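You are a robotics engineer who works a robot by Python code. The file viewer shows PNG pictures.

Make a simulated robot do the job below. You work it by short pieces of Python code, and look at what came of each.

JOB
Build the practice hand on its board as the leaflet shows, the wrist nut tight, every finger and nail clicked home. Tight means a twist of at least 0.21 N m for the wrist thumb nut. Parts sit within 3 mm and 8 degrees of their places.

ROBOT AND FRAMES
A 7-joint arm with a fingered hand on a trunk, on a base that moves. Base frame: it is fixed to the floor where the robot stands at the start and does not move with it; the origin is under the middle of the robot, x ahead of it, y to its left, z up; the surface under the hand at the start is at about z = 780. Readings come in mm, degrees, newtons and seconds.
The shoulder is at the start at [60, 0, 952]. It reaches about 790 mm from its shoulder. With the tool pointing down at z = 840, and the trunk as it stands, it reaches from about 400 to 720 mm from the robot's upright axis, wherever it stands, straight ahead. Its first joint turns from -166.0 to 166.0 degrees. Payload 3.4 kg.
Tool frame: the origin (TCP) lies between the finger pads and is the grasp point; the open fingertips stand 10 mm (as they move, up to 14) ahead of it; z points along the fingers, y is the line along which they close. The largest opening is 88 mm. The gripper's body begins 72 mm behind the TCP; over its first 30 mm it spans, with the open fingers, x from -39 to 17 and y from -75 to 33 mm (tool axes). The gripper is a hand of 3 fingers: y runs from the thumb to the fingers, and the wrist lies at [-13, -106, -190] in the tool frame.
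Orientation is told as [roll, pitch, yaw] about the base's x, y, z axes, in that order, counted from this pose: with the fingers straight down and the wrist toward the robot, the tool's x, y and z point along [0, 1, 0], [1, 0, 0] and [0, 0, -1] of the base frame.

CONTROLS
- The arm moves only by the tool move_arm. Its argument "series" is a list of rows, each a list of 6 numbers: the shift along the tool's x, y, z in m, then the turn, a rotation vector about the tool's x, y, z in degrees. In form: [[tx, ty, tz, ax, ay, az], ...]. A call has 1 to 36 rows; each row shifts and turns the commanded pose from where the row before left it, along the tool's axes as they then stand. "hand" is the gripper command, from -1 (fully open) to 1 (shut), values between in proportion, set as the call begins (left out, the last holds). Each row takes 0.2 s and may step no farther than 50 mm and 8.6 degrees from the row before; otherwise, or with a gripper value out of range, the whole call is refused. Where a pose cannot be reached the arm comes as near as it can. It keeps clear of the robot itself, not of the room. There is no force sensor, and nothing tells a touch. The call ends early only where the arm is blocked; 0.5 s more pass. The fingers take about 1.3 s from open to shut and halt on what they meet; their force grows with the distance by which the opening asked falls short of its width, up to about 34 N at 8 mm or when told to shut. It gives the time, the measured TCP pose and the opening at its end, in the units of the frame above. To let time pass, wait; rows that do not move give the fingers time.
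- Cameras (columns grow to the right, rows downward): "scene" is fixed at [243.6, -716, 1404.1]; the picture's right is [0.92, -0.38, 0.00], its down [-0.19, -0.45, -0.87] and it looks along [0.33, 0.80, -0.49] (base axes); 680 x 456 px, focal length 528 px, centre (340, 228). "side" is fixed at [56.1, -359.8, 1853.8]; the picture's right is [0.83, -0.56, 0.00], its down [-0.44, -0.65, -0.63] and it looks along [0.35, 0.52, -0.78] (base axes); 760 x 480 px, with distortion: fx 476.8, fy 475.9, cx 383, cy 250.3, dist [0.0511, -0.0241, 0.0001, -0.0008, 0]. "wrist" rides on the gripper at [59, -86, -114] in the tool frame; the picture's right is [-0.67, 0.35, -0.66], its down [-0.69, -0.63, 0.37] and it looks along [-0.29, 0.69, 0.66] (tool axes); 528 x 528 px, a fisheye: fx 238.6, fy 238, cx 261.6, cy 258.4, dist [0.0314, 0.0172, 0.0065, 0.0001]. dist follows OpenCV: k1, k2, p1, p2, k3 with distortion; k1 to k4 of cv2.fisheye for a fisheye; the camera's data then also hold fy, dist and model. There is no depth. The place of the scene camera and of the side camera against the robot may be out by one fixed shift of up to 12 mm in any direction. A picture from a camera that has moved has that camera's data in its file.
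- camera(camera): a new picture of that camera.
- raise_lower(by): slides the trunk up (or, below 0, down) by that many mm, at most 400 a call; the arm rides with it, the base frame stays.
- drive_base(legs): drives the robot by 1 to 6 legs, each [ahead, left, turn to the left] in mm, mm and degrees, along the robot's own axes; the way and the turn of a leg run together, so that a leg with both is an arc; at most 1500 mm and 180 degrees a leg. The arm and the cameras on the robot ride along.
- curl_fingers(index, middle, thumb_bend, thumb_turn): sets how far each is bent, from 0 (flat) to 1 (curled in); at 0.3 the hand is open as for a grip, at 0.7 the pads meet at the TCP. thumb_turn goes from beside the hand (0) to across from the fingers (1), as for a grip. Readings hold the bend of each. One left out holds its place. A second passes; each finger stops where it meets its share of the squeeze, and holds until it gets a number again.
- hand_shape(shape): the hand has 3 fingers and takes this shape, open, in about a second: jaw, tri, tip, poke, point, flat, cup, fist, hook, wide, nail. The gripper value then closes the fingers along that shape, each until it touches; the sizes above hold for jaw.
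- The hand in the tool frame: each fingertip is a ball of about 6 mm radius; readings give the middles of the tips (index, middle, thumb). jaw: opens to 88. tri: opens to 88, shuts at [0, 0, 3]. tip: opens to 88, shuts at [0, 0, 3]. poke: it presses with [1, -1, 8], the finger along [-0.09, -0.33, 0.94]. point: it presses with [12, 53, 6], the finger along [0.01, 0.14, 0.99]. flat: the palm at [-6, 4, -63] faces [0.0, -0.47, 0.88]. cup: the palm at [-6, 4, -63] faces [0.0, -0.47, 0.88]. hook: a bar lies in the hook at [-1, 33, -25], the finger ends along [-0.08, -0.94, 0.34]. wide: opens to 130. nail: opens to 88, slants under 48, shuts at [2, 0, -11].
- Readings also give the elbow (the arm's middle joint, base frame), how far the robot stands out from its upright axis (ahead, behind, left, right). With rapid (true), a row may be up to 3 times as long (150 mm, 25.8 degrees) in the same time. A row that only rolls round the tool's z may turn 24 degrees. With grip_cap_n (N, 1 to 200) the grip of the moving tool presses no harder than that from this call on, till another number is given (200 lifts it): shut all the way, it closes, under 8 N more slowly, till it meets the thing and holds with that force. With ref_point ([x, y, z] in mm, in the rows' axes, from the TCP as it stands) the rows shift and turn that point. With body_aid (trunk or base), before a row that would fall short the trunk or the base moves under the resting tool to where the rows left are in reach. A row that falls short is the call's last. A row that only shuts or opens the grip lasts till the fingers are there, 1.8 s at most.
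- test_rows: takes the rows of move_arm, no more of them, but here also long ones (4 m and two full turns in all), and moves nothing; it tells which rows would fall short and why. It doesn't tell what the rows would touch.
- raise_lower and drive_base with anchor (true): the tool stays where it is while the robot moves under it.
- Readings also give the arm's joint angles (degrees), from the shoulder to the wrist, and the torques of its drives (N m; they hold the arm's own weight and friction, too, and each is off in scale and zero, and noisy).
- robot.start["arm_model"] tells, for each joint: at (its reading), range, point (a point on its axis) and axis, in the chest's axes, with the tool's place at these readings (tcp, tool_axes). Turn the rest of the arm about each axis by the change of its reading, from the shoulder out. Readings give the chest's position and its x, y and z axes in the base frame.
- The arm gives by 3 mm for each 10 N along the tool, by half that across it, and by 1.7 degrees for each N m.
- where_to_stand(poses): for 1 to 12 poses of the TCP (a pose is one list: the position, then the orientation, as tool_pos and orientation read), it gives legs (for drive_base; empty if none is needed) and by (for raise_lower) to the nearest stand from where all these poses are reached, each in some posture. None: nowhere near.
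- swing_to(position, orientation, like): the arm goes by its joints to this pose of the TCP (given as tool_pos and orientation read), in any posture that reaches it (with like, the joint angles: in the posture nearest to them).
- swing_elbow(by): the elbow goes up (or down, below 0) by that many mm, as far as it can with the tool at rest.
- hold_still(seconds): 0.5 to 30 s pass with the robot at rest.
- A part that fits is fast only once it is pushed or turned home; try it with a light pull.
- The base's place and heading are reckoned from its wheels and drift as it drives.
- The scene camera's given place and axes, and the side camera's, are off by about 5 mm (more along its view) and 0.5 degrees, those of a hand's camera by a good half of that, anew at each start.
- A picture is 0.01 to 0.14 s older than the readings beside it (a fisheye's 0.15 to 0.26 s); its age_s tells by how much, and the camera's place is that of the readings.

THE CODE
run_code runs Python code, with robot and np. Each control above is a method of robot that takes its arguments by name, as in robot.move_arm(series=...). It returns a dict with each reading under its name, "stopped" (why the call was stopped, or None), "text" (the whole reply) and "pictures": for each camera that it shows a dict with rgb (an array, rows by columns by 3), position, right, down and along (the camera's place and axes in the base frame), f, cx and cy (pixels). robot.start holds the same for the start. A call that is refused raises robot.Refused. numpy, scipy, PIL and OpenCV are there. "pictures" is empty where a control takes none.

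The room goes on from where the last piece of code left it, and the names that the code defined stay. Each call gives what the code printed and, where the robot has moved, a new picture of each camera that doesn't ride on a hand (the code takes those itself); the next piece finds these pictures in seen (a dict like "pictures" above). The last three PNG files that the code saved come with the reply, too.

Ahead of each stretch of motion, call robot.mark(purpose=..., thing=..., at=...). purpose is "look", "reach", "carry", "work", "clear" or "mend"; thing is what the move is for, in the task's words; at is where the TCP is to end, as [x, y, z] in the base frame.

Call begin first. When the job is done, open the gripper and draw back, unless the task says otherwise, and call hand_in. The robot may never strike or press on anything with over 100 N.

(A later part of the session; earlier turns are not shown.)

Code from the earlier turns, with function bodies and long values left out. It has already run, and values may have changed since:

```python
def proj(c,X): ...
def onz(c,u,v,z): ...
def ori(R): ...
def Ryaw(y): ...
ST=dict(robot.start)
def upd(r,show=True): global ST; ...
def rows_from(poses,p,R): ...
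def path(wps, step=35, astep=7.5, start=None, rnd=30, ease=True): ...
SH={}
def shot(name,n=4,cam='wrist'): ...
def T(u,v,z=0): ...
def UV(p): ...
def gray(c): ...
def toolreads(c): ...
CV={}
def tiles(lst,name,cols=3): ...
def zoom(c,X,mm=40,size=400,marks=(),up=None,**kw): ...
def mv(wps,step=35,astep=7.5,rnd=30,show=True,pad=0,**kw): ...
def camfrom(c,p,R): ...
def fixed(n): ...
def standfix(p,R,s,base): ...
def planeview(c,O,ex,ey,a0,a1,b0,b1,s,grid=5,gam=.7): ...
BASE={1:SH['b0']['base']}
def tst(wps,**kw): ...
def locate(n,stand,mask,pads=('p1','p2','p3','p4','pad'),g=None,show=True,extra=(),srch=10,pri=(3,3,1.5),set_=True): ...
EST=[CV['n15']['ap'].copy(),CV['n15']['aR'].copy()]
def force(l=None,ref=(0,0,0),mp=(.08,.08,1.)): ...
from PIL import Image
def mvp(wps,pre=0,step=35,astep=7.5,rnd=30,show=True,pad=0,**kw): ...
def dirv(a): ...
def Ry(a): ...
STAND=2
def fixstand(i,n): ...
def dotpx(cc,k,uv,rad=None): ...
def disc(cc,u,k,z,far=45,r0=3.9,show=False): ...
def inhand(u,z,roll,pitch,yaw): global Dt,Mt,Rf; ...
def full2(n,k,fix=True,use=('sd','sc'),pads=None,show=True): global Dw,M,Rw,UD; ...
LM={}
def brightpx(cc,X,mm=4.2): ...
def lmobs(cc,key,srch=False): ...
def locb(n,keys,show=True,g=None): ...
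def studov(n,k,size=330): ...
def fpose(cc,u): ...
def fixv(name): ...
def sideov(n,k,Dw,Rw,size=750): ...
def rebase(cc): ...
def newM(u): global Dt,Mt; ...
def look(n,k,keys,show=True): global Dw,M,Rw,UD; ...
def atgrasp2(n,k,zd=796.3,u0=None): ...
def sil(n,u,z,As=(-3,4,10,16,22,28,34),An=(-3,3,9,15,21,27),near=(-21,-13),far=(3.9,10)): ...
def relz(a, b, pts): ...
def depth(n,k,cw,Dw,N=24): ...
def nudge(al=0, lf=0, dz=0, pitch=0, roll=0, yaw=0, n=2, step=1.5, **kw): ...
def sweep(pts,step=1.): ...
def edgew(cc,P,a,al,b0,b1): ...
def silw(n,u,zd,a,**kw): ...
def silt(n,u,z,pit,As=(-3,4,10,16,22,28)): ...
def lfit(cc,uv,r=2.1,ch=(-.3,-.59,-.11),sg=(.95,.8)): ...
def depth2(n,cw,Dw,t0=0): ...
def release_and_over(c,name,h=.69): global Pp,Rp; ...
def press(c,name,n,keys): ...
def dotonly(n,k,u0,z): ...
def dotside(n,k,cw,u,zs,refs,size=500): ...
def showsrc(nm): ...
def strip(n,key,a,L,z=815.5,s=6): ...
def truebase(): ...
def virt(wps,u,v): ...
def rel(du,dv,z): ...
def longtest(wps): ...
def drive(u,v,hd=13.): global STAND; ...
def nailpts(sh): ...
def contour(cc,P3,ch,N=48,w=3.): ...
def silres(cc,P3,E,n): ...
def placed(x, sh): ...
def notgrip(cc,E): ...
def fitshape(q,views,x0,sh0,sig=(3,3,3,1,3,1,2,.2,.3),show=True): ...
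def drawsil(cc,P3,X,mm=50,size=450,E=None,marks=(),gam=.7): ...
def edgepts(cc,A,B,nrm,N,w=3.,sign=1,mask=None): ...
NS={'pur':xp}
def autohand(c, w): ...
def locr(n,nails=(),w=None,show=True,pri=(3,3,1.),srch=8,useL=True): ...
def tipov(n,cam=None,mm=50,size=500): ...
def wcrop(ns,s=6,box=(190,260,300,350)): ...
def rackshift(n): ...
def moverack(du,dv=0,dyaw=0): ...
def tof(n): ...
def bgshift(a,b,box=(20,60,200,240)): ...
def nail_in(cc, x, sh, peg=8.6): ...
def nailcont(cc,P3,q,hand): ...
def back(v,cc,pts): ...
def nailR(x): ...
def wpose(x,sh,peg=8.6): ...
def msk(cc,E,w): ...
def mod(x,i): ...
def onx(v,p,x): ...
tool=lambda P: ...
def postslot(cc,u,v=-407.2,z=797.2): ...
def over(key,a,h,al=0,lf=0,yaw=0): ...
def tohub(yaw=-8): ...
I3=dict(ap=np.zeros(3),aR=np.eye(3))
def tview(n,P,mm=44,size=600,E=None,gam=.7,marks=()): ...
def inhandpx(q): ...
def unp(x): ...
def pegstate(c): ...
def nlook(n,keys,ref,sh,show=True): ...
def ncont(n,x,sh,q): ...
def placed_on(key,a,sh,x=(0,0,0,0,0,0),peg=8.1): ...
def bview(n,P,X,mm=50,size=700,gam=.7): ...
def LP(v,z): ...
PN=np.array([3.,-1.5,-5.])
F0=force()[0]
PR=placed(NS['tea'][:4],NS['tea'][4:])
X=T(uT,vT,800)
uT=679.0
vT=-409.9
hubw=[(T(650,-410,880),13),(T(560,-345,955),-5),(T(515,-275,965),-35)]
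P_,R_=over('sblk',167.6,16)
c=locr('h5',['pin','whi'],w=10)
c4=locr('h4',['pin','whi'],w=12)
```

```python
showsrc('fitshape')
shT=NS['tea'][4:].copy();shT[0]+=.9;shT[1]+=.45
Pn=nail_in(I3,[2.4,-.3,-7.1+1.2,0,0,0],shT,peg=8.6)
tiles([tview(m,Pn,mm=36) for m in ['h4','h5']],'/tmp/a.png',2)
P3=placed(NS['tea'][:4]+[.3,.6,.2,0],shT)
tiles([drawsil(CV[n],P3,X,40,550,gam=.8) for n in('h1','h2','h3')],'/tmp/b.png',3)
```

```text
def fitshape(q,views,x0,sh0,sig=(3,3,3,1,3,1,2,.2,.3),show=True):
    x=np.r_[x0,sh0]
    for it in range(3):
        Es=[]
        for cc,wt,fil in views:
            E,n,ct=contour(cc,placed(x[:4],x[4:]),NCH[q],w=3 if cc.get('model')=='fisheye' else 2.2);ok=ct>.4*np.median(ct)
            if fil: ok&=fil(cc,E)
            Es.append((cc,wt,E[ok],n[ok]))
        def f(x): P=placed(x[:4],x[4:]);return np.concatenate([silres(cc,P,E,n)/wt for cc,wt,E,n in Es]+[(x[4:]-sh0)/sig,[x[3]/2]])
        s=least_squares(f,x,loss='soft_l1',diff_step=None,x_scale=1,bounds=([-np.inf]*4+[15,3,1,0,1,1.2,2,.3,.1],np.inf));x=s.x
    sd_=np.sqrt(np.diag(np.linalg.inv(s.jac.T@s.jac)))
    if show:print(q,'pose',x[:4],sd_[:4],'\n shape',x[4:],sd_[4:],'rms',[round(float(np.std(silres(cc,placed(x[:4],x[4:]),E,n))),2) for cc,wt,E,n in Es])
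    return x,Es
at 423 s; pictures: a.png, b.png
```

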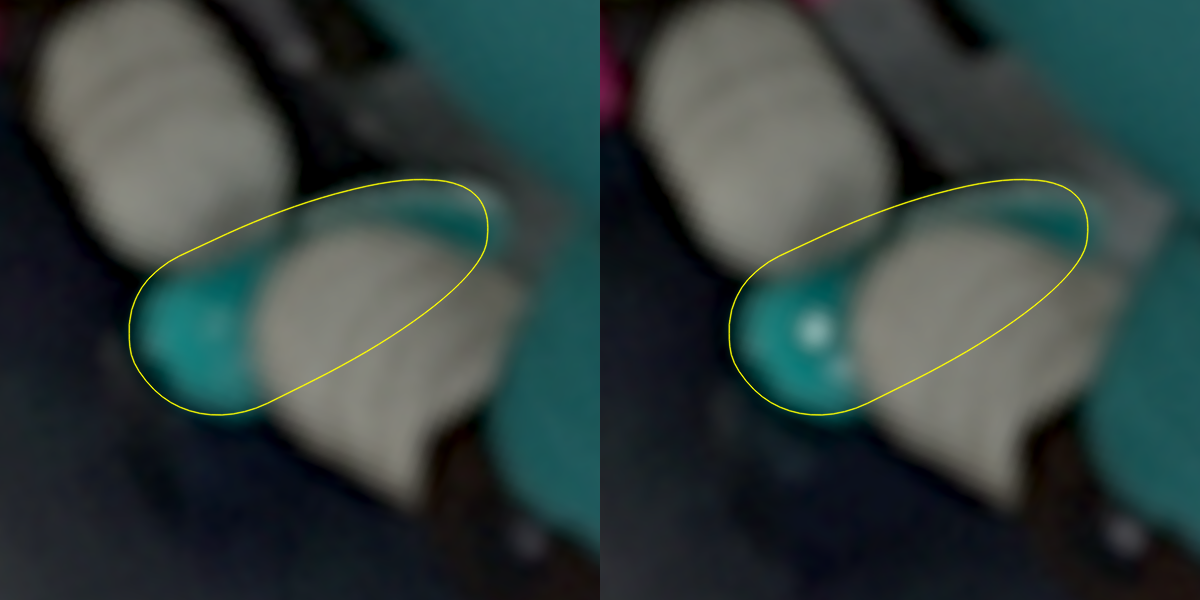

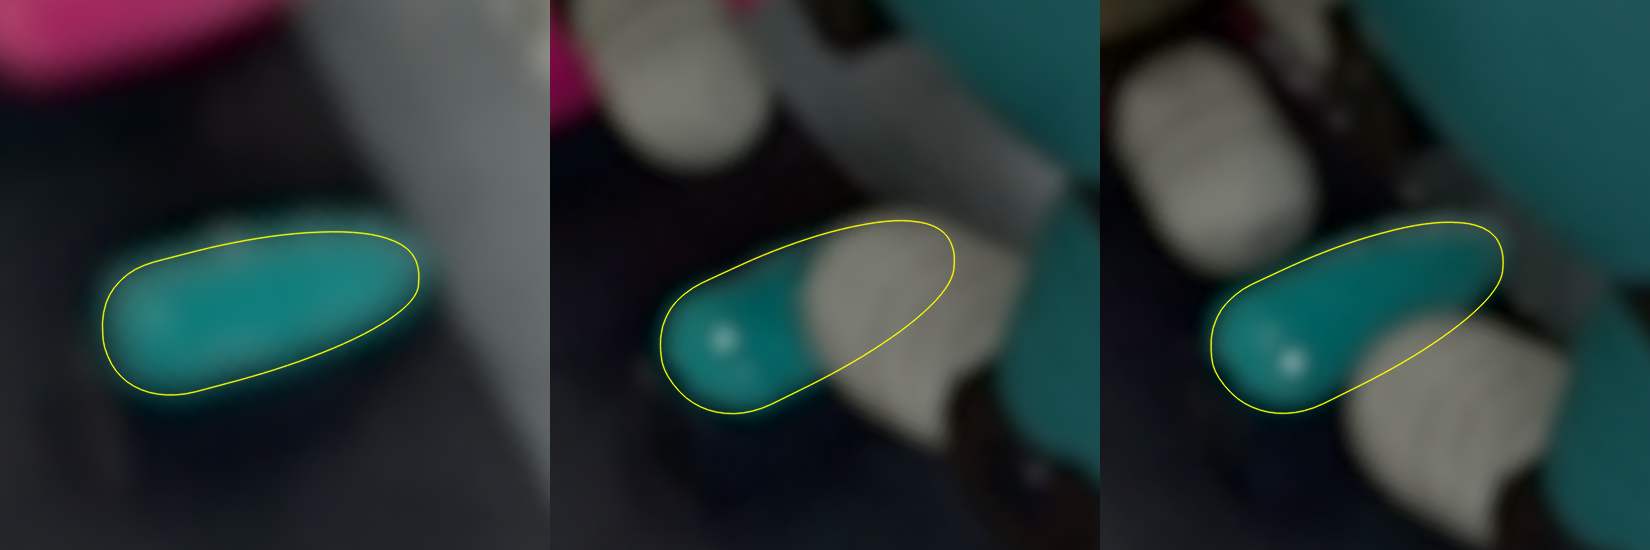

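```python
rebase(c);EST[0]+=T(-1.9,0,0);moverack(-1.9)
PG=np.array([2.1,-.5,-6.8]);KS='sblk';AS=167.6
P0=EST[0].copy();Q0=EST[1].copy()
W=[(P0+[0,0,z],Q0) for z in(2.5,6,14)]
rows=rows_from(W,P0,Q0)+path([(P0+[0,0,45],Q0)]+hubw,48,8.3,start=W[-1],rnd=30,ease=False)
print(len(rows),robot.test_rows(series=rows)['text'][:40])
upd(robot.move_arm(series=rows));EST[0]=hubw[-1][0].copy();EST[1]=Ryaw(hubw[-1][1])
shot('h6',3)
assert ST['width']>2.5
drive(68,500)
shot('h7',3)
assert ST['width']>2.5
P_,R_=over(KS,AS,17)
wp=[(P_+[25,-30,55],-90),(P_,R_)]
tst(wp,step=45,astep=8.3,rnd=30);mv(wp,step=45,astep=8.3,rnd=30,pad=1)
shot('h8',12);c0=locate('h8',STAND,autohand(SH['h8'],10),pads=(),pri=(10,10,2),srch=14,set_=False)
v=zoom(c0,np.array([290,700,820.]),230,900,gam=.8,marks=[LM[q][1] for q in('bolt','dred','sred','dyel','dgrn','dblu','dblk','syel','sgrn','sblu','sblk')]);Image.fromarray(v['im']).save('/tmp/b.png')
tiles([tview(m,Pn,mm=36,size=450) for m in ['h5','h6','h7','h8']],'/tmp/a.png',4)
```

```text
11 every row is in reach
fingertips at the 
t 426.5 pos [561.9, -153.3, 965.0] ori [0.1, -0.1, -35.2] w 4.7 stop None 
  q [24.4, -4.8, 31.6, 111.5, -34.0, 55.1, 71.3] base [112.2, -233.8, 12.9] trunk [-426.0, 164.0]
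t 430.7 pos [409.7, 590.1, 965.4] ori [0.1, -0.1, -35.2] w 4.4 stop None 
  q [24.4, -4.7, 31.5, 111.4, -34.0, 55.1, 71.2] base [-40.2, 513.0, 13.0] trunk [-426.0, 164.0]
stand 6 [ 75.12 509.3 ] 13.157339143518588
10 every row is in reach
fingertips at the last pose, as now bent (base frame): [[230.0, 726.0, 837.0], [222.0, 738.0, 873.0], [233.0, 742.0, 838.0]]
t 433.3 pos [230.0, 731.9, 824.1] ori [-0.2, 0.0, -102.9] w 4.4 stop None 
  q [-9.7, 24.5, 36.8, 108.8, -23.5, 89.2, 172.8] base [-40.1, 512.8, 13.0] trunk [-426.0, 164.0]
h8 n 0 [] med nan d [0. 0. 0. 0. 0. 0.] sd [10. 10.  2.] 
  at [228.1  733.43 823.79] [  -0.13    0.03 -102.75] vs est [-0.07 -1.68 -2.01]
at 433 s; pictures: scene, side, b.png, a.png
```

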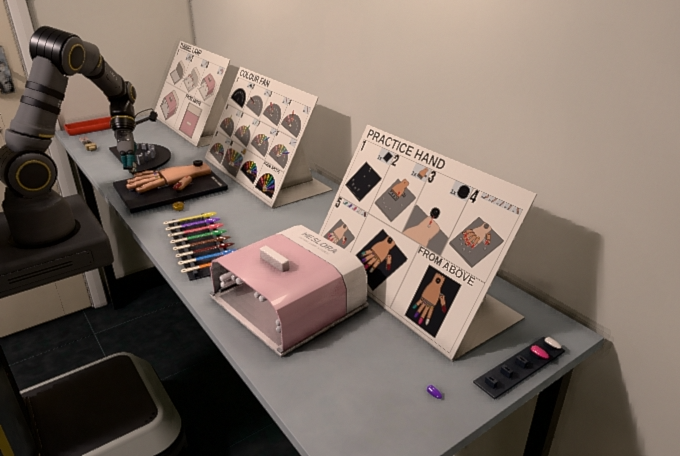

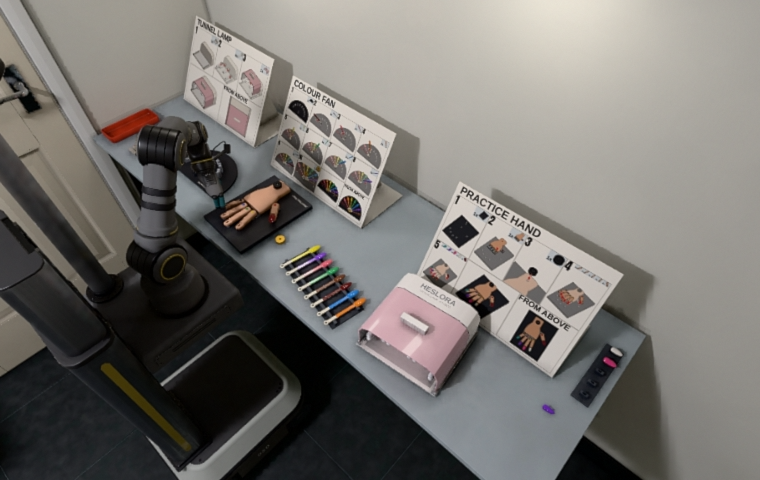

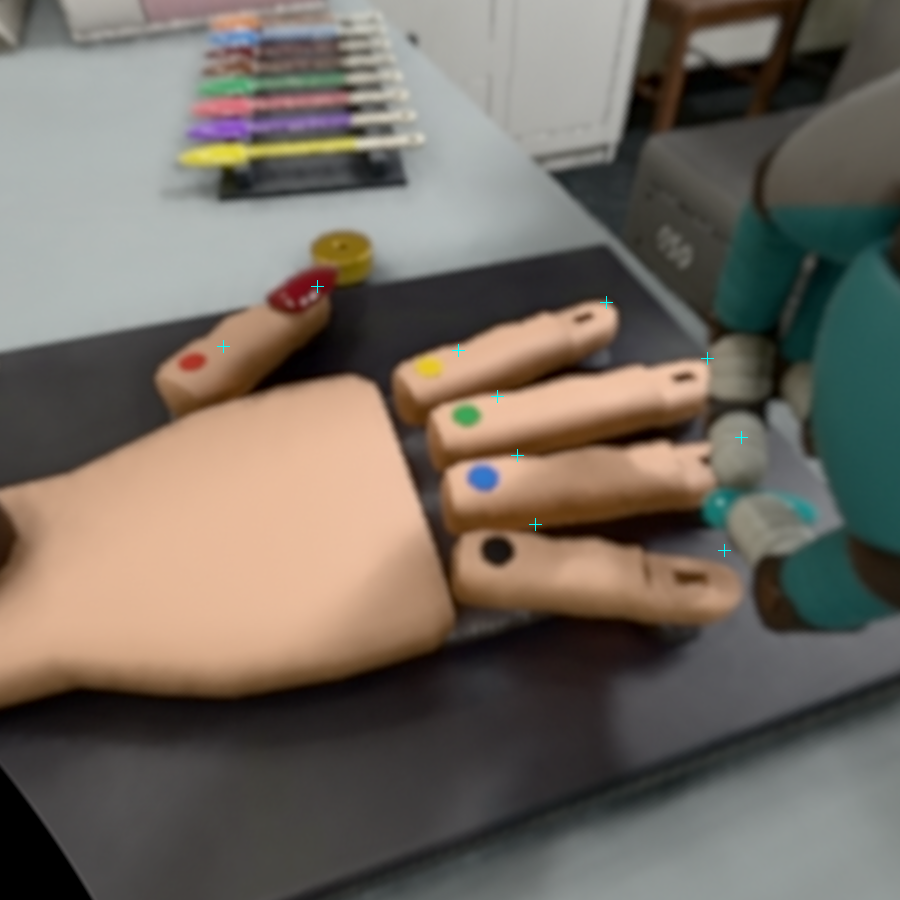

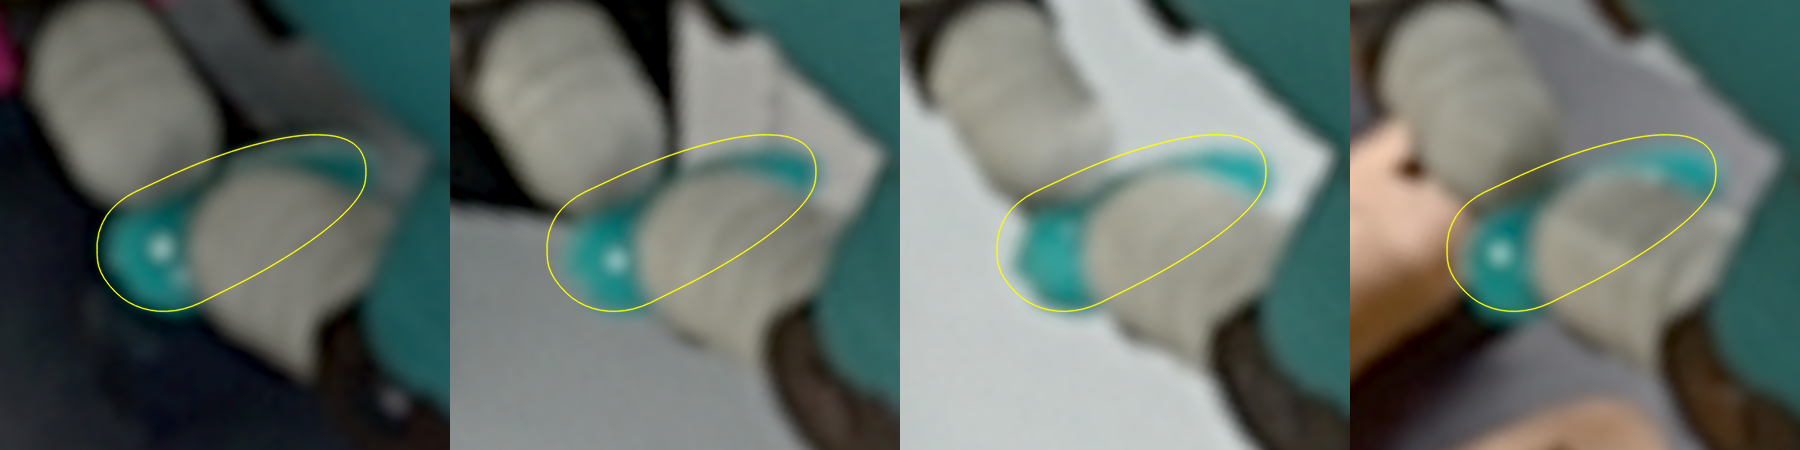

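```python
def initb(n,keys=('dred','dyel','dgrn','dblu'),rad=13):
    c=SH[n];c['stand']=STAND;c['base']=BASE[STAND];gray(c);p0,Q0=standfix(*toolreads(c),STAND,c['base']);cc=camfrom(c,p0,Q0);D=[]
    for k in keys:
        X=LM[k][1];q=dotpx(cc,LM[k][2],proj(cc,X),int(round(rad*238/np.linalg.norm(cc['position']-X))));D.append(X-onz(cc,*q,X[2]))
    print(np.round(D,1).tolist());return p0+np.median(D,0),Q0
KL=['dred','dyel','dgrn','dblu','dblk','syel','sgrn','sblk']
print({k:np.round(proj(c0,LM[k][1])) for k in LM if k in KL+['bolt','sblu']})
c=locb('h8',KL+['bolt'],g=initb('h8'));fixstand(STAND,'h8');c=locb('h8',KL+['bolt'],g=(c['ap'],c['aR']));F0=force()[0];pegstate(c)
print(robot.start['arm_model'] if False else [j['range'] for j in robot.start['arm_model']['joints']] if isinstance(robot.start['arm_model'],dict) and 'joints' in robot.start['arm_model'] else str(robot.start['arm_model'])[:900])
Image.fromarray(planeview(c,LM[KS][1],dirv(AS),dirv(AS+90),-60,24,-16,16,14,grid=4,gam=.8)).save('/tmp/a.png')
```

```text
{'bolt': array([ 48., 120.]), 'dred': array([150., 128.]), 'dblk': array([192., 256.]), 'sblk': array([237., 303.]), 'dblu': array([204., 232.]), 'sblu': array([267., 277.]), 'dgrn': array([213., 210.]), 'dyel': array([214., 187.]), 'syel': array([265., 212.]), 'sgrn': array([276., 250.])}
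[[-8.2, -5.9, 0.0], [-9.3, -6.3, 0.0], [-9.5, -6.2, 0.0], [-9.8, -5.9, 0.0]]
h8 d [-9.8  -5.43  1.42 -0.01 -0.04  0.56] sd [0.08 0.17 0.25] {'dred': (0.15, 0.16), 'dyel': (-0.02, 0.17), 'dgrn': (-0.05, 0.12), 'dblu': (-0.01, -0.0), 'dblk': (0.01, -0.01), 'syel': (0.71, -2.66), 'sgrn': (0.0, -0.01), 'sblk': (-0.26, -0.41), 'bolt': (-0.09, -0.1)} 
  at [218.3 728.  825.2] [  -0.09    0.03 -102.19] vs est [-9.87 -7.11 -0.59]
stand 6 [-8.8  -7.92  0.72] dz 1.4171925459369277
h8 d [-0.04 -0.08  1.33 -0.01 -0.08  0.04] sd [0.08 0.17 0.25] {'dred': (0.14, 0.14), 'dyel': (-0.03, 0.16), 'dgrn': (-0.06, 0.12), 'dblu': (0.0, 0.0), 'dblk': (0.05, -0.01), 'syel': (0.65, -2.69), 'sgrn': (-0.05, -0.05), 'sblk': (-0.26, -0.45), 'bolt': (-0.11, -0.08)} 
  at [218.26 727.93 825.11] [  -0.05    0.03 -102.15] vs est [-9.91 -7.19 -0.68]
peg root al 8.13 lf 9.15 h 16.32 | tip al 8.13 lf 9.14 yaw err 0.25 dF [0. 0. 0.] w 4.4
{'at': [15.83, -17.26, -9.56, 107.37, 14.88, 56.62, -30.35], 'range': [[-164.0, 164.0], [-84.0, 118.0], [-147.0, 147.0], [2.0, 147.0], [-164.0, 164.0], [-115.0, 115.0], [-172.0, 172.0]], 'point': [[60.5, -0.3, -153.2], [60.6, -0.4, 0.3], [38.4, 5.9, 74.9], [15.9, 6.3, 259.0], [105.6, -37.3, 292.6], [297.1, -126.3, 291.2], [339.2, -126.3, 235.2]], 'axis': [[-0.0007, 0.0004, -1.0], [0.2727, 0.9621, 0.0002], [-0.2848, 0.0805, 0.9552], [0.4216, 0.9054, 0.0494], [0.9067, -0.4218, -0.0066], [0.4037, 0.8629, 0.3041], [0.6013, 0.0004, -0.7991]], 'slides': [False, False, False, False, False, False, False], 'tcp': [402.8, -113.6, 101.3], 'tool_axes': [[-0.0001, 1.0, 0.0004], [1.0, 0.0001, -0.0007], [-0.0007, 0.0004, -1.0]]}
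at 433 s; pictures: a.png
```

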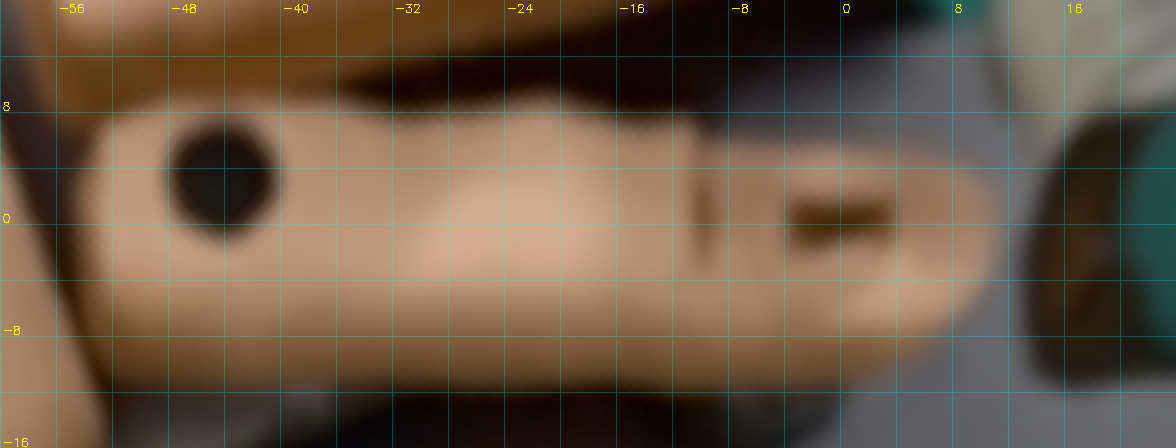

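```python
rebase(c);PG=np.array([1.8,-.5,-6.0]);KL=['dred','dyel','dgrn','dblu','dblk','sgrn','bolt']
P_,R_=over(KS,AS,8.8)
wp=[(P_+[0,0,2],R_),(P_,R_)]
t_=tst(wp,step=8,rnd=2)
if 'every row' in t_['text']:
    mv(wp,step=8,rnd=2,pad=1)
    shot('h9',12);c=locb('h9',KL);pegstate(c)
    tiles([tview(m,Pn,mm=36,size=600) for m in ['h8','h9']],'/tmp/a.png',2)
```

```text
3 every row is in reach
fingertips at the last pose, as now bent (base frame): [[240.0, 733.0, 831.0], [233.0, 745.0, 867.0], [243.0, 749.0, 832.0]]
t 434.4 pos [239.7, 740.0, 819.3] ori [-0.1, 0.1, -102.9] w 4.4 stop None 
  q [-12.6, 27.0, 33.5, 105.6, -24.0, 89.4, 172.0] base [-40.1, 512.8, 13.0] trunk [-426.0, 164.0]
h9 d [-0.46  0.22 -0.18 -0.09 -0.07  0.07] sd [0.1  0.21 0.28] {'dred': (0.08, -0.02), 'dyel': (-0.23, 0.01), 'dgrn': (-0.15, -0.02), 'dblu': (-0.07, 0.02), 'dblk': (0.14, 0.02), 'sgrn': (5.16, 0.04), 'bolt': (0.04, -0.01)} 
  at [227.9  735.75 818.44] [  -0.05    0.02 -102.08] vs est [-0.57  0.7   0.05]
peg root al 0.70 lf -0.57 h 8.85 | tip al 0.70 lf -0.57 yaw err 0.32 dF [ 0.41 -0.24 -0.38] w 4.4
at 434 s; pictures: scene, side, a.png
```

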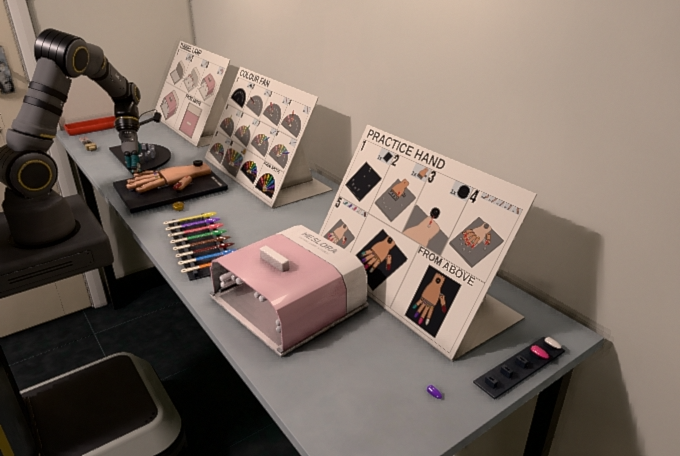

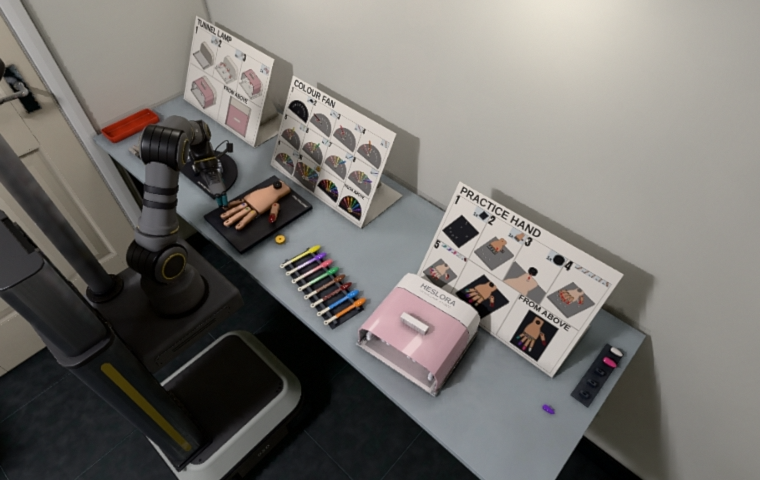

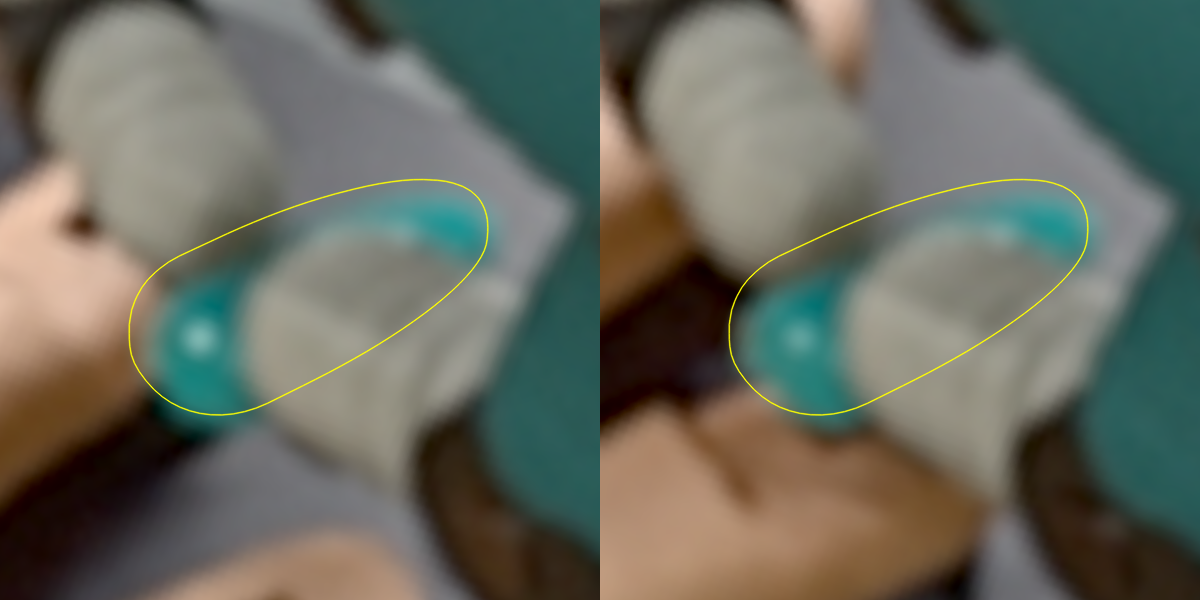

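```python
rebase(c);KL=['dred','dyel','dgrn','dblu','dblk','bolt']
p1,R1=over(KS,AS,8.0,-.1,.2);p2,_=over(KS,AS,5.3,-.1,.2);p3,_=over(KS,AS,2.5,-.1,.2)
rows=rows_from([(p1,R1),(p2,R1),(p3,R1)],EST[0],EST[1])
r=upd(robot.move_arm(series=rows+[[0.]*6]*2));EST[0]=p3.copy();EST[1]=R1.copy()
shot('h10',12);c=locb('h10',KL);pegstate(c)
tiles([tview(m,Pn,mm=36,size=600) for m in ['h9','h10']],'/tmp/a.png',2)
```

```text
t 435.5 pos [238.9, 739.1, 812.5] ori [0.3, 0.0, -103.3] w 4.4 stop None 
  q [-13.0, 27.7, 33.0, 106.0, -24.4, 88.4, 173.1] base [-40.1, 512.8, 13.0] trunk [-426.0, 164.0]
h10 d [ 0.16 -0.16  0.27 -0.12 -0.04 -0.1 ] sd [0.09 0.21 0.27] {'dred': (0.07, -0.01), 'dyel': (-0.08, 0.08), 'dgrn': (-0.09, -0.03), 'dblu': (0.08, -0.08), 'dblk': (0.03, 0.04), 'bolt': (-0.02, 0.01)} 
  at [228.62 734.96 812.93] [   0.39   -0.1  -102.69] vs est [0.1  0.12 0.83]
peg root al -0.14 lf 0.06 h 3.34 | tip al -0.17 lf 0.07 yaw err -0.29 dF [ 0.65 -0.83 -1.17] w 4.4
at 436 s; pictures: scene, side, a.png
```

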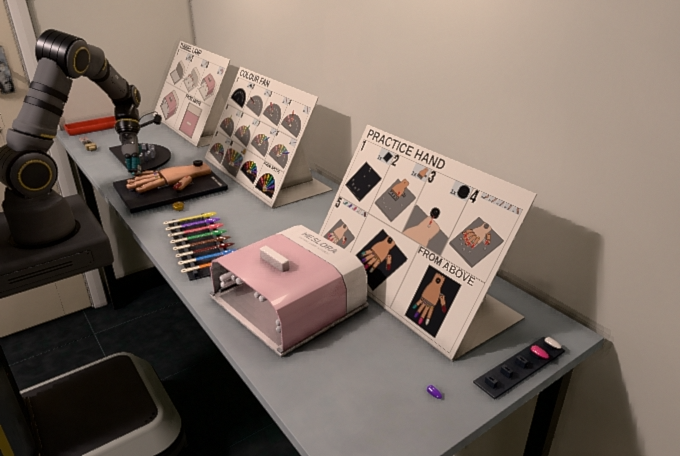

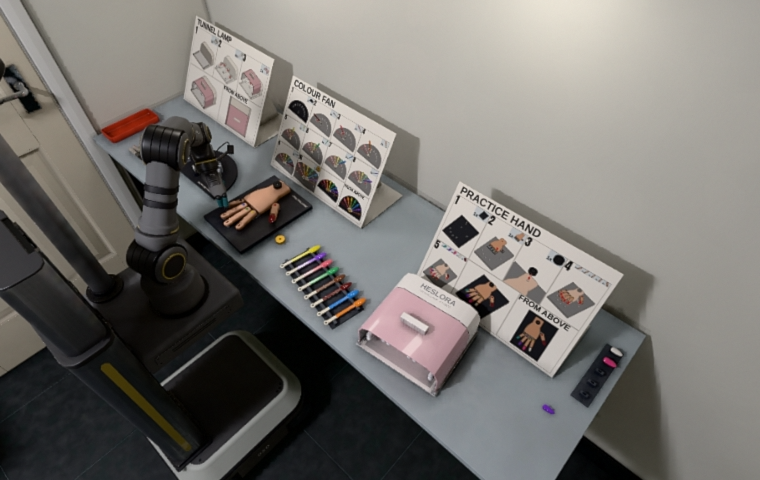

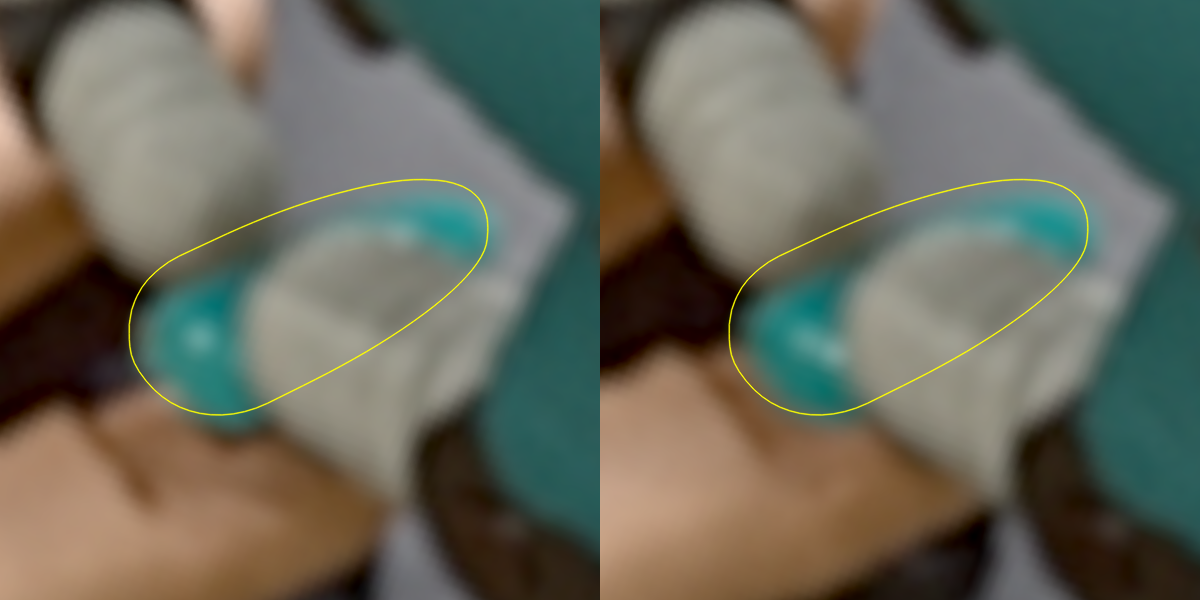

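```python
rebase(c);Rn=Ryaw(AS-270)
p3,_=over(KS,AS,1.0,-.1,.1)
mv([(p3,Rn)],step=2.5,pad=1)
shot('h11',8);c=locb('h11',KL);d_=pegstate(c)
tiles([tview(m,Pn,mm=36,size=600) for m in ['h10','h11']],'/tmp/b.png',2)
if d_[2]<2.4 and ST['width']<6:
    rebase(c);pc=LM[KS][1]+[0,0,5.0]+.5*dirv(AS)-Rn@PN;up=pc+[0,0,5.5]
    robot.mark(purpose='clear',thing='teal nail',at=[float(v) for v in up])
    mvp([(EST[0]+[0,0,6],Rn),(up,Rn)],pre=1,step=5,rnd=2,pad=1,hand=.7,grip_cap_n=25)
    shot('h12',12);c=locb('h12',KL)
    Pb=placed_on(KS,AS,shT,(0,0,-.7,0,0,0),peg=8.4);tiles(bview('h12',Pb,Pb.mean(0),mm=44),'/tmp/a.png',2)
```

```text
t 436.1 pos [240.1, 738.9, 811.2] ori [-0.1, 0.0, -103.3] w 4.4 stop None 
  q [-12.9, 28.0, 33.0, 105.9, -24.3, 88.3, 172.8] base [-40.1, 512.7, 13.0] trunk [-426.0, 164.0]
h11 d [ 0.41 -0.03 -0.   -0.09 -0.05 -0.1 ] sd [0.09 0.21 0.26] {'dred': (0.08, -0.02), 'dyel': (-0.16, 0.08), 'dgrn': (0.02, -0.04), 'dblu': (0.05, 0.02), 'dblk': (0.01, -0.05), 'bolt': (-0.04, 0.02)} 
  at [228.63 735.18 811.54] [  -0.03   -0.07 -102.73] vs est [0.09 0.25 0.94]
peg root al -0.14 lf -0.16 h 1.94 | tip al -0.14 lf -0.16 yaw err -0.33 dF [ 1.94 -0.18 -1.31] w 4.4
t 438.3 pos [238.7, 738.3, 820.0] ori [0.0, -0.2, -102.7] w 14.4 stop None 
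  q [-12.8, 26.4, 33.3, 106.2, -23.8, 89.3, 172.1] base [-40.1, 512.7, 13.0] trunk [-426.0, 164.0]
h12 d [-0.3  -0.19 -1.11  0.03 -0.05 -0.13] sd [0.1  0.21 0.28] {'dred': (0.09, 0.04), 'dyel': (-0.06, -0.04), 'dgrn': (0.02, 0.03), 'dblu': (0.0, -0.01), 'dblk': (0.03, -0.03), 'bolt': (-0.07, 0.01)} 
  at [226.58 734.31 819.41] [   0.04   -0.11 -102.18] vs est [-0.01 -0.13 -1.69]
at 438 s; pictures: scene, side, b.png, a.png
```

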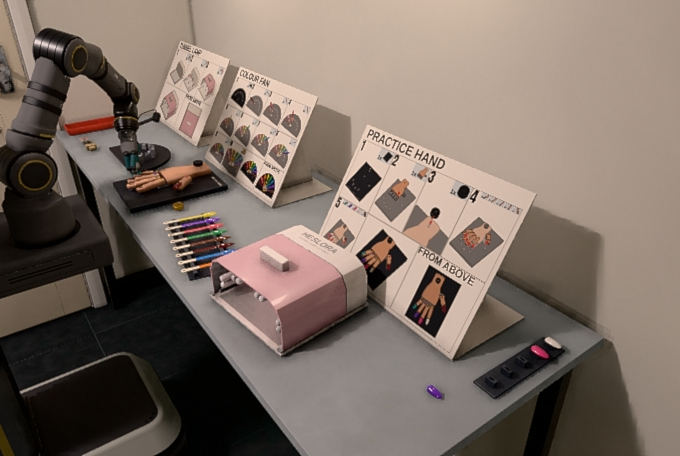

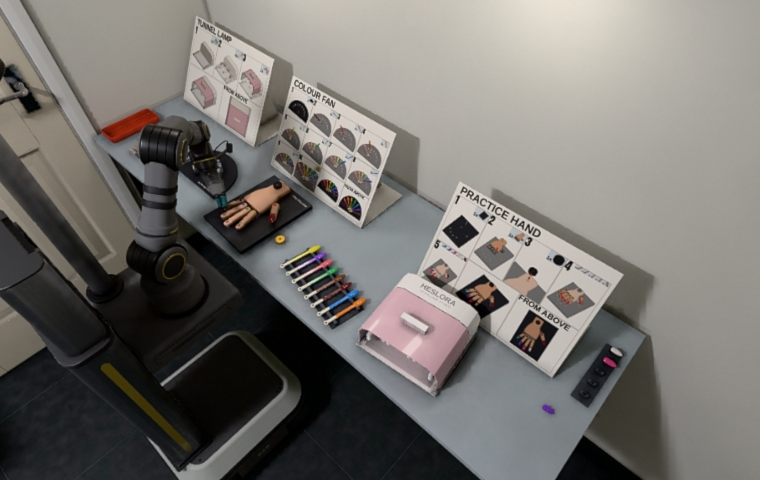

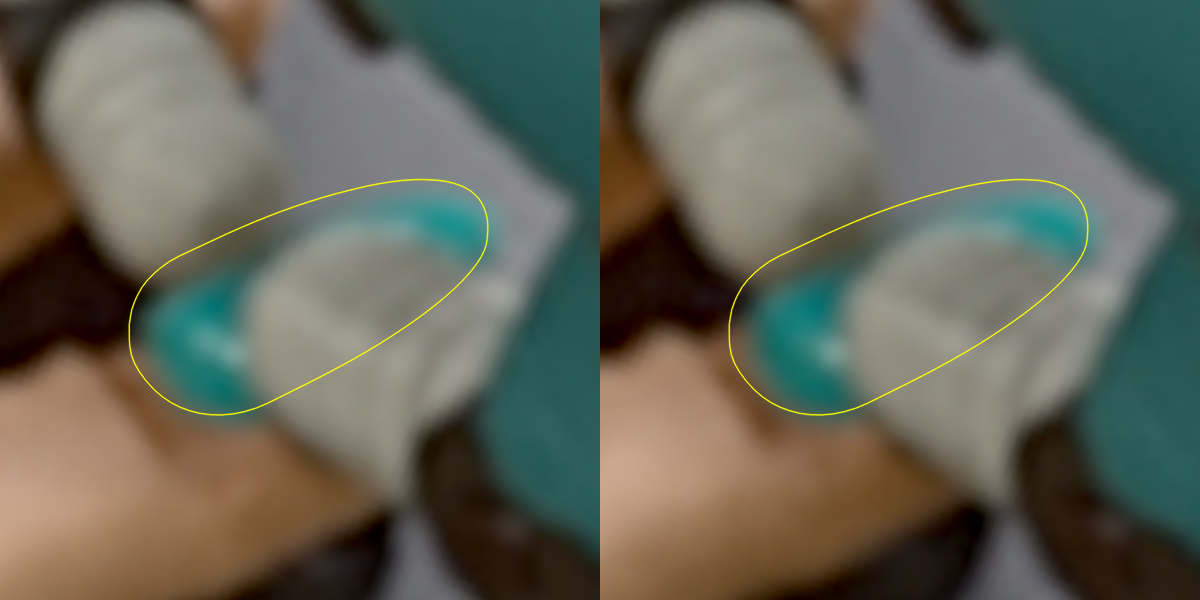

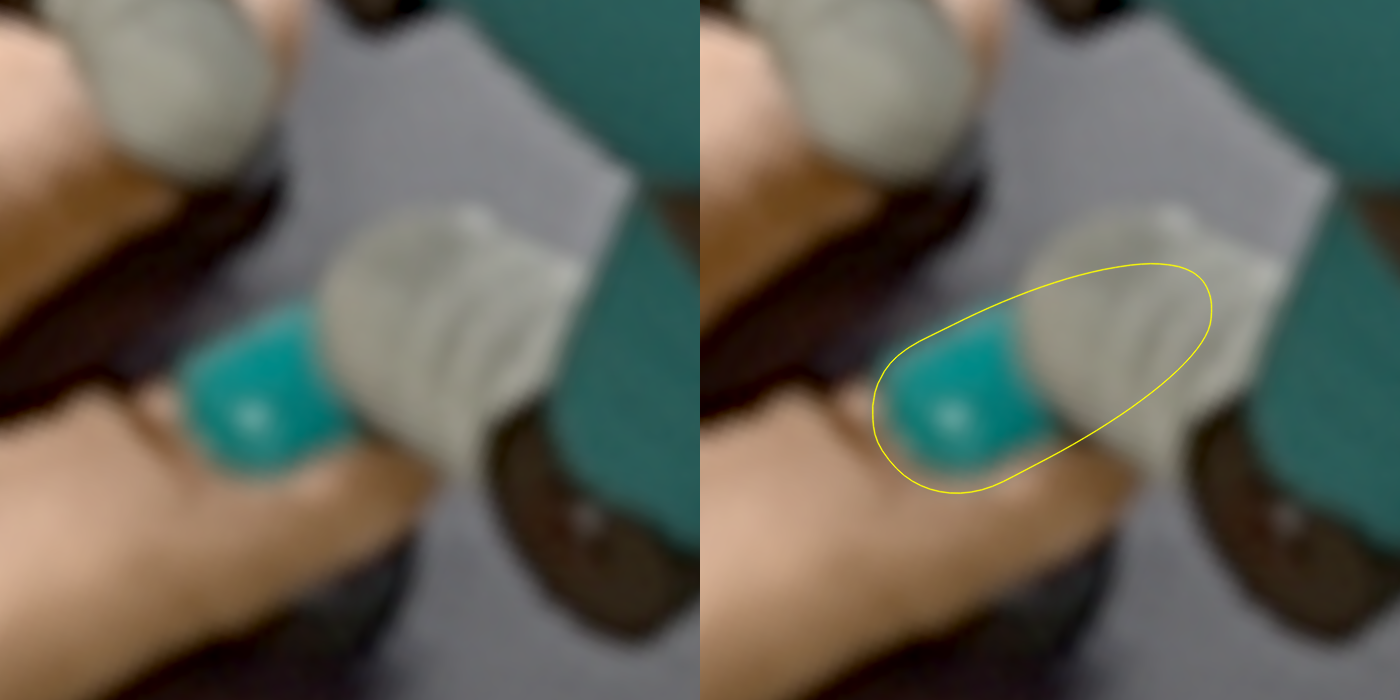

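```python
def pressnail(name,n,keys,Pb,deep=9.0):
    global F0
    F0=force()[0];Rn=Ryaw(AS-270)
    pc=LM[KS][1]+[0,0,5.0]+.5*dirv(AS)-Rn@PN;up=pc.copy();up[2]=max(EST[0][2],pc[2]+3.5);pp=pc+[0,0,-deep]
    robot.mark(purpose='work',thing=name,at=[float(v) for v in pc])
    W=[up,pc+[0,0,1.5],pc+[0,0,-2.5],pc+[0,0,-6],pp,pp]
    r=upd(robot.move_arm(series=[[0.]*6]+rows_from([(w,Rn) for w in W],EST[0],EST[1]),hand=1,grip_cap_n=25));EST[0]=pp.copy();EST[1]=Rn.copy()
    shot(n,12);c=locb(n,keys);print('F',(force()[0]-F0)[:3],force()[0][:3])
    for f_ in (0,2):
        tip=c['ap']+c['aR']@np.array(ST['fingertips'][f_])-LM[KS][1];print('ball',np.round([tip@dirv(AS),tip@dirv(AS+90),tip[2]],1))
    tiles(bview(n,Pb,Pb.mean(0),mm=60),'/tmp/a.png',2);return c
rebase(c);c=pressnail('teal nail','h13',KL,Pb)
```

```text
t 440.6 pos [237.3, 738.1, 815.5] ori [-0.2, 0.6, -102.8] w 0.0 stop None 
  q [-12.8, 26.8, 33.0, 106.7, -24.0, 87.8, 172.1] base [-40.1, 512.8, 13.0] trunk [-426.0, 164.0]
h13 d [ 0.61  0.22 -0.92  0.02  0.03 -0.06] sd [0.09 0.21 0.27] {'dred': (0.07, -0.01), 'dyel': (0.01, 0.07), 'dgrn': (-0.08, -0.05), 'dblu': (0.0, 0.01), 'dblk': (0.05, -0.02), 'bolt': (-0.05, 0.01)} 
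  at [226.93 734.31 814.14] [  -0.15    0.62 -102.16] vs est [ 0.35 -0.13  7.55]
F [ -1.63  -2.53 -18.7 ] [ -1.5   -2.31 -18.34]
ball [-0.7  4.4 11. ]
ball [ 0.8 -3.2 11. ]
at 441 s; pictures: scene, side, a.png
```

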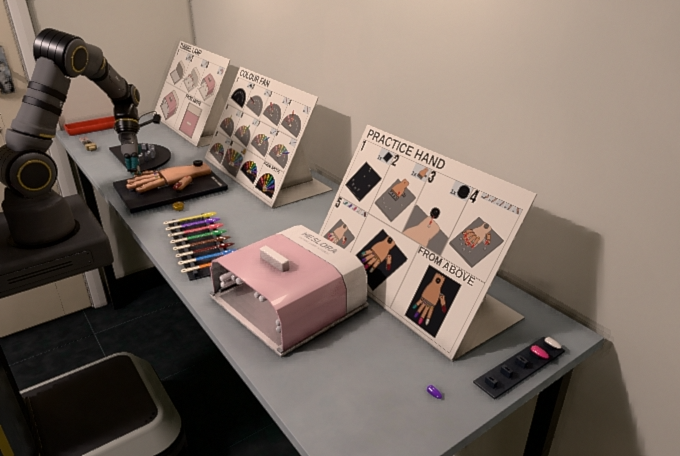

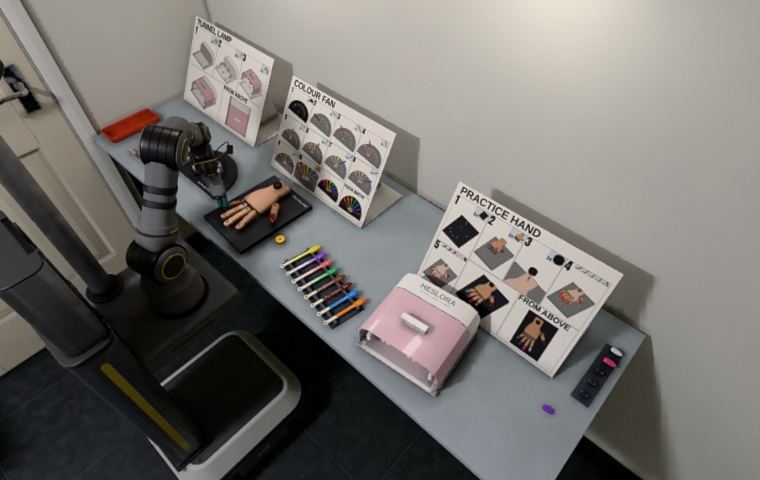

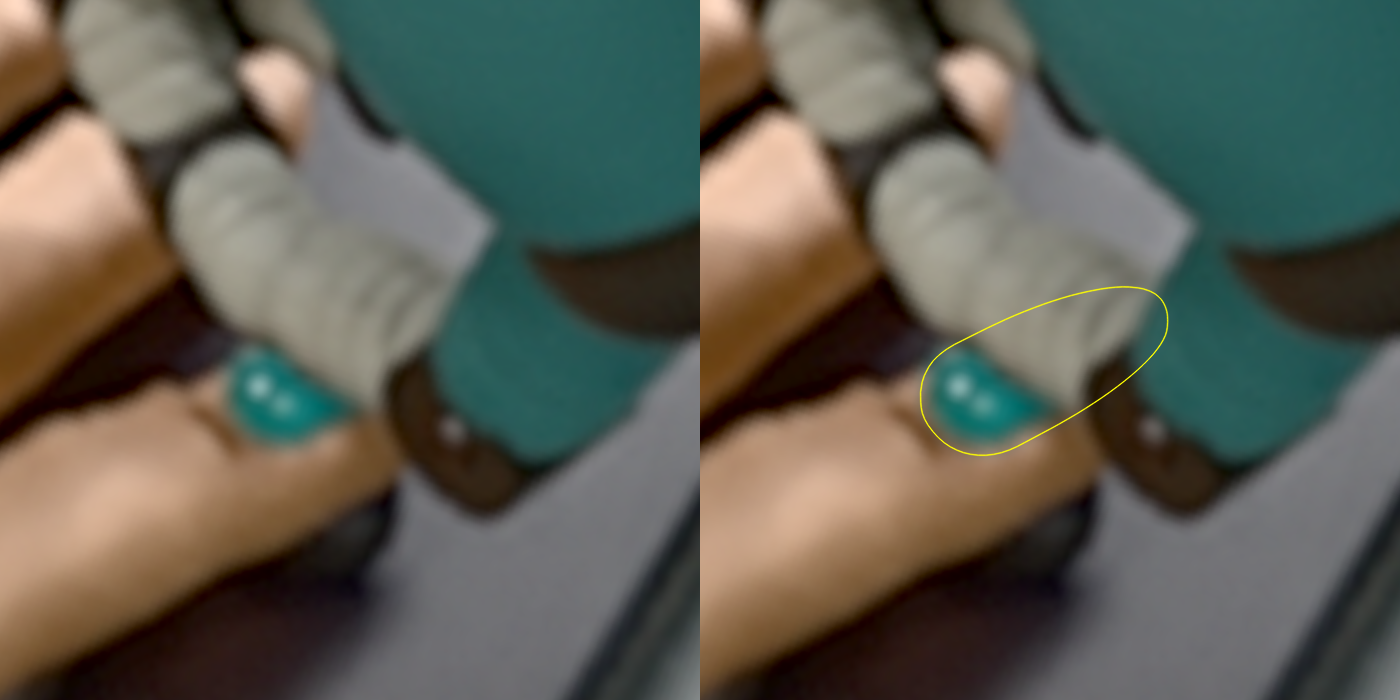

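```python
def leave(name,c,n=None,keys=None):
    cmd=EST[0].copy();rebase(c);EST[0][2]=cmd[2]+.3;P0=EST[0].copy();Q0=EST[1].copy();P1=P0.copy();P1[2]=826
    trav=rel(470,0,965);y0=ori(Q0)[2]
    robot.mark(purpose='clear',thing=name,at=[float(v) for v in trav])
    rows=path([(P1,Q0)],9,7.5,start=(P0,Q0),rnd=0,ease=False)+path([(P1+[0,0,35],Q0),(P1+[30,-25,85],y0+.35*(-15-y0)),(trav,-15)],45,8.2,start=(P1,Q0),rnd=25)
    t=robot.test_rows(series=rows)['text'];print(len(rows),t[:40]);assert t.startswith('every')
    upd(robot.move_arm(series=rows));EST[0]=trav.copy();EST[1]=Ryaw(-15)
leave('teal nail',c)
shot('scC1',16,'scene');shot('sdC1',16,'side')
uT=NS['pin'][0];vT=NS['pin'][1]-12.3
robot.mark(purpose='reach',thing='pink nail',at=[float(v) for v in T(uT,vT,789)])
drive(52,-325)
wp=[(T(570,-385,945),5),(T(640,-413,862),13.2)]
t_=tst(wp,step=40,rnd=40)
X=np.array([260,690,815.]);tiles([zoom(fixv(n),X,200,700,gam=.8)['im'] for n in('scC1','sdC1')],'/tmp/a.png',2)
```

```text
16 every row is in reach
fingertips at the 
t 444.5 pos [416.9, 619.0, 966.1] ori [-0.4, -0.1, -16.0] w 0.0 stop None 
  q [6.3, -5.7, 13.5, 112.8, -28.4, 45.4, 51.3] base [-40.1, 512.8, 13.0] trunk [-426.0, 164.0]
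t 448.9 pos [576.0, -203.4, 965.6] ori [-0.4, -0.2, -16.8] w 0.0 stop None 
  q [6.3, -5.7, 13.5, 112.8, -28.4, 45.4, 51.4] base [117.5, -302.9, 12.1] trunk [-425.0, 165.0]
stand 7 [  36.   -327.31] 12.820393166534345
7 every row is in reach
fingertips at the last pose, as now bent (base frame): [[725.0, -254.0, 875.0], [724.0, -265.0, 913.0], [720.0, -257.0, 876.0]]
at 449 s; pictures: scene, side, a.png
```

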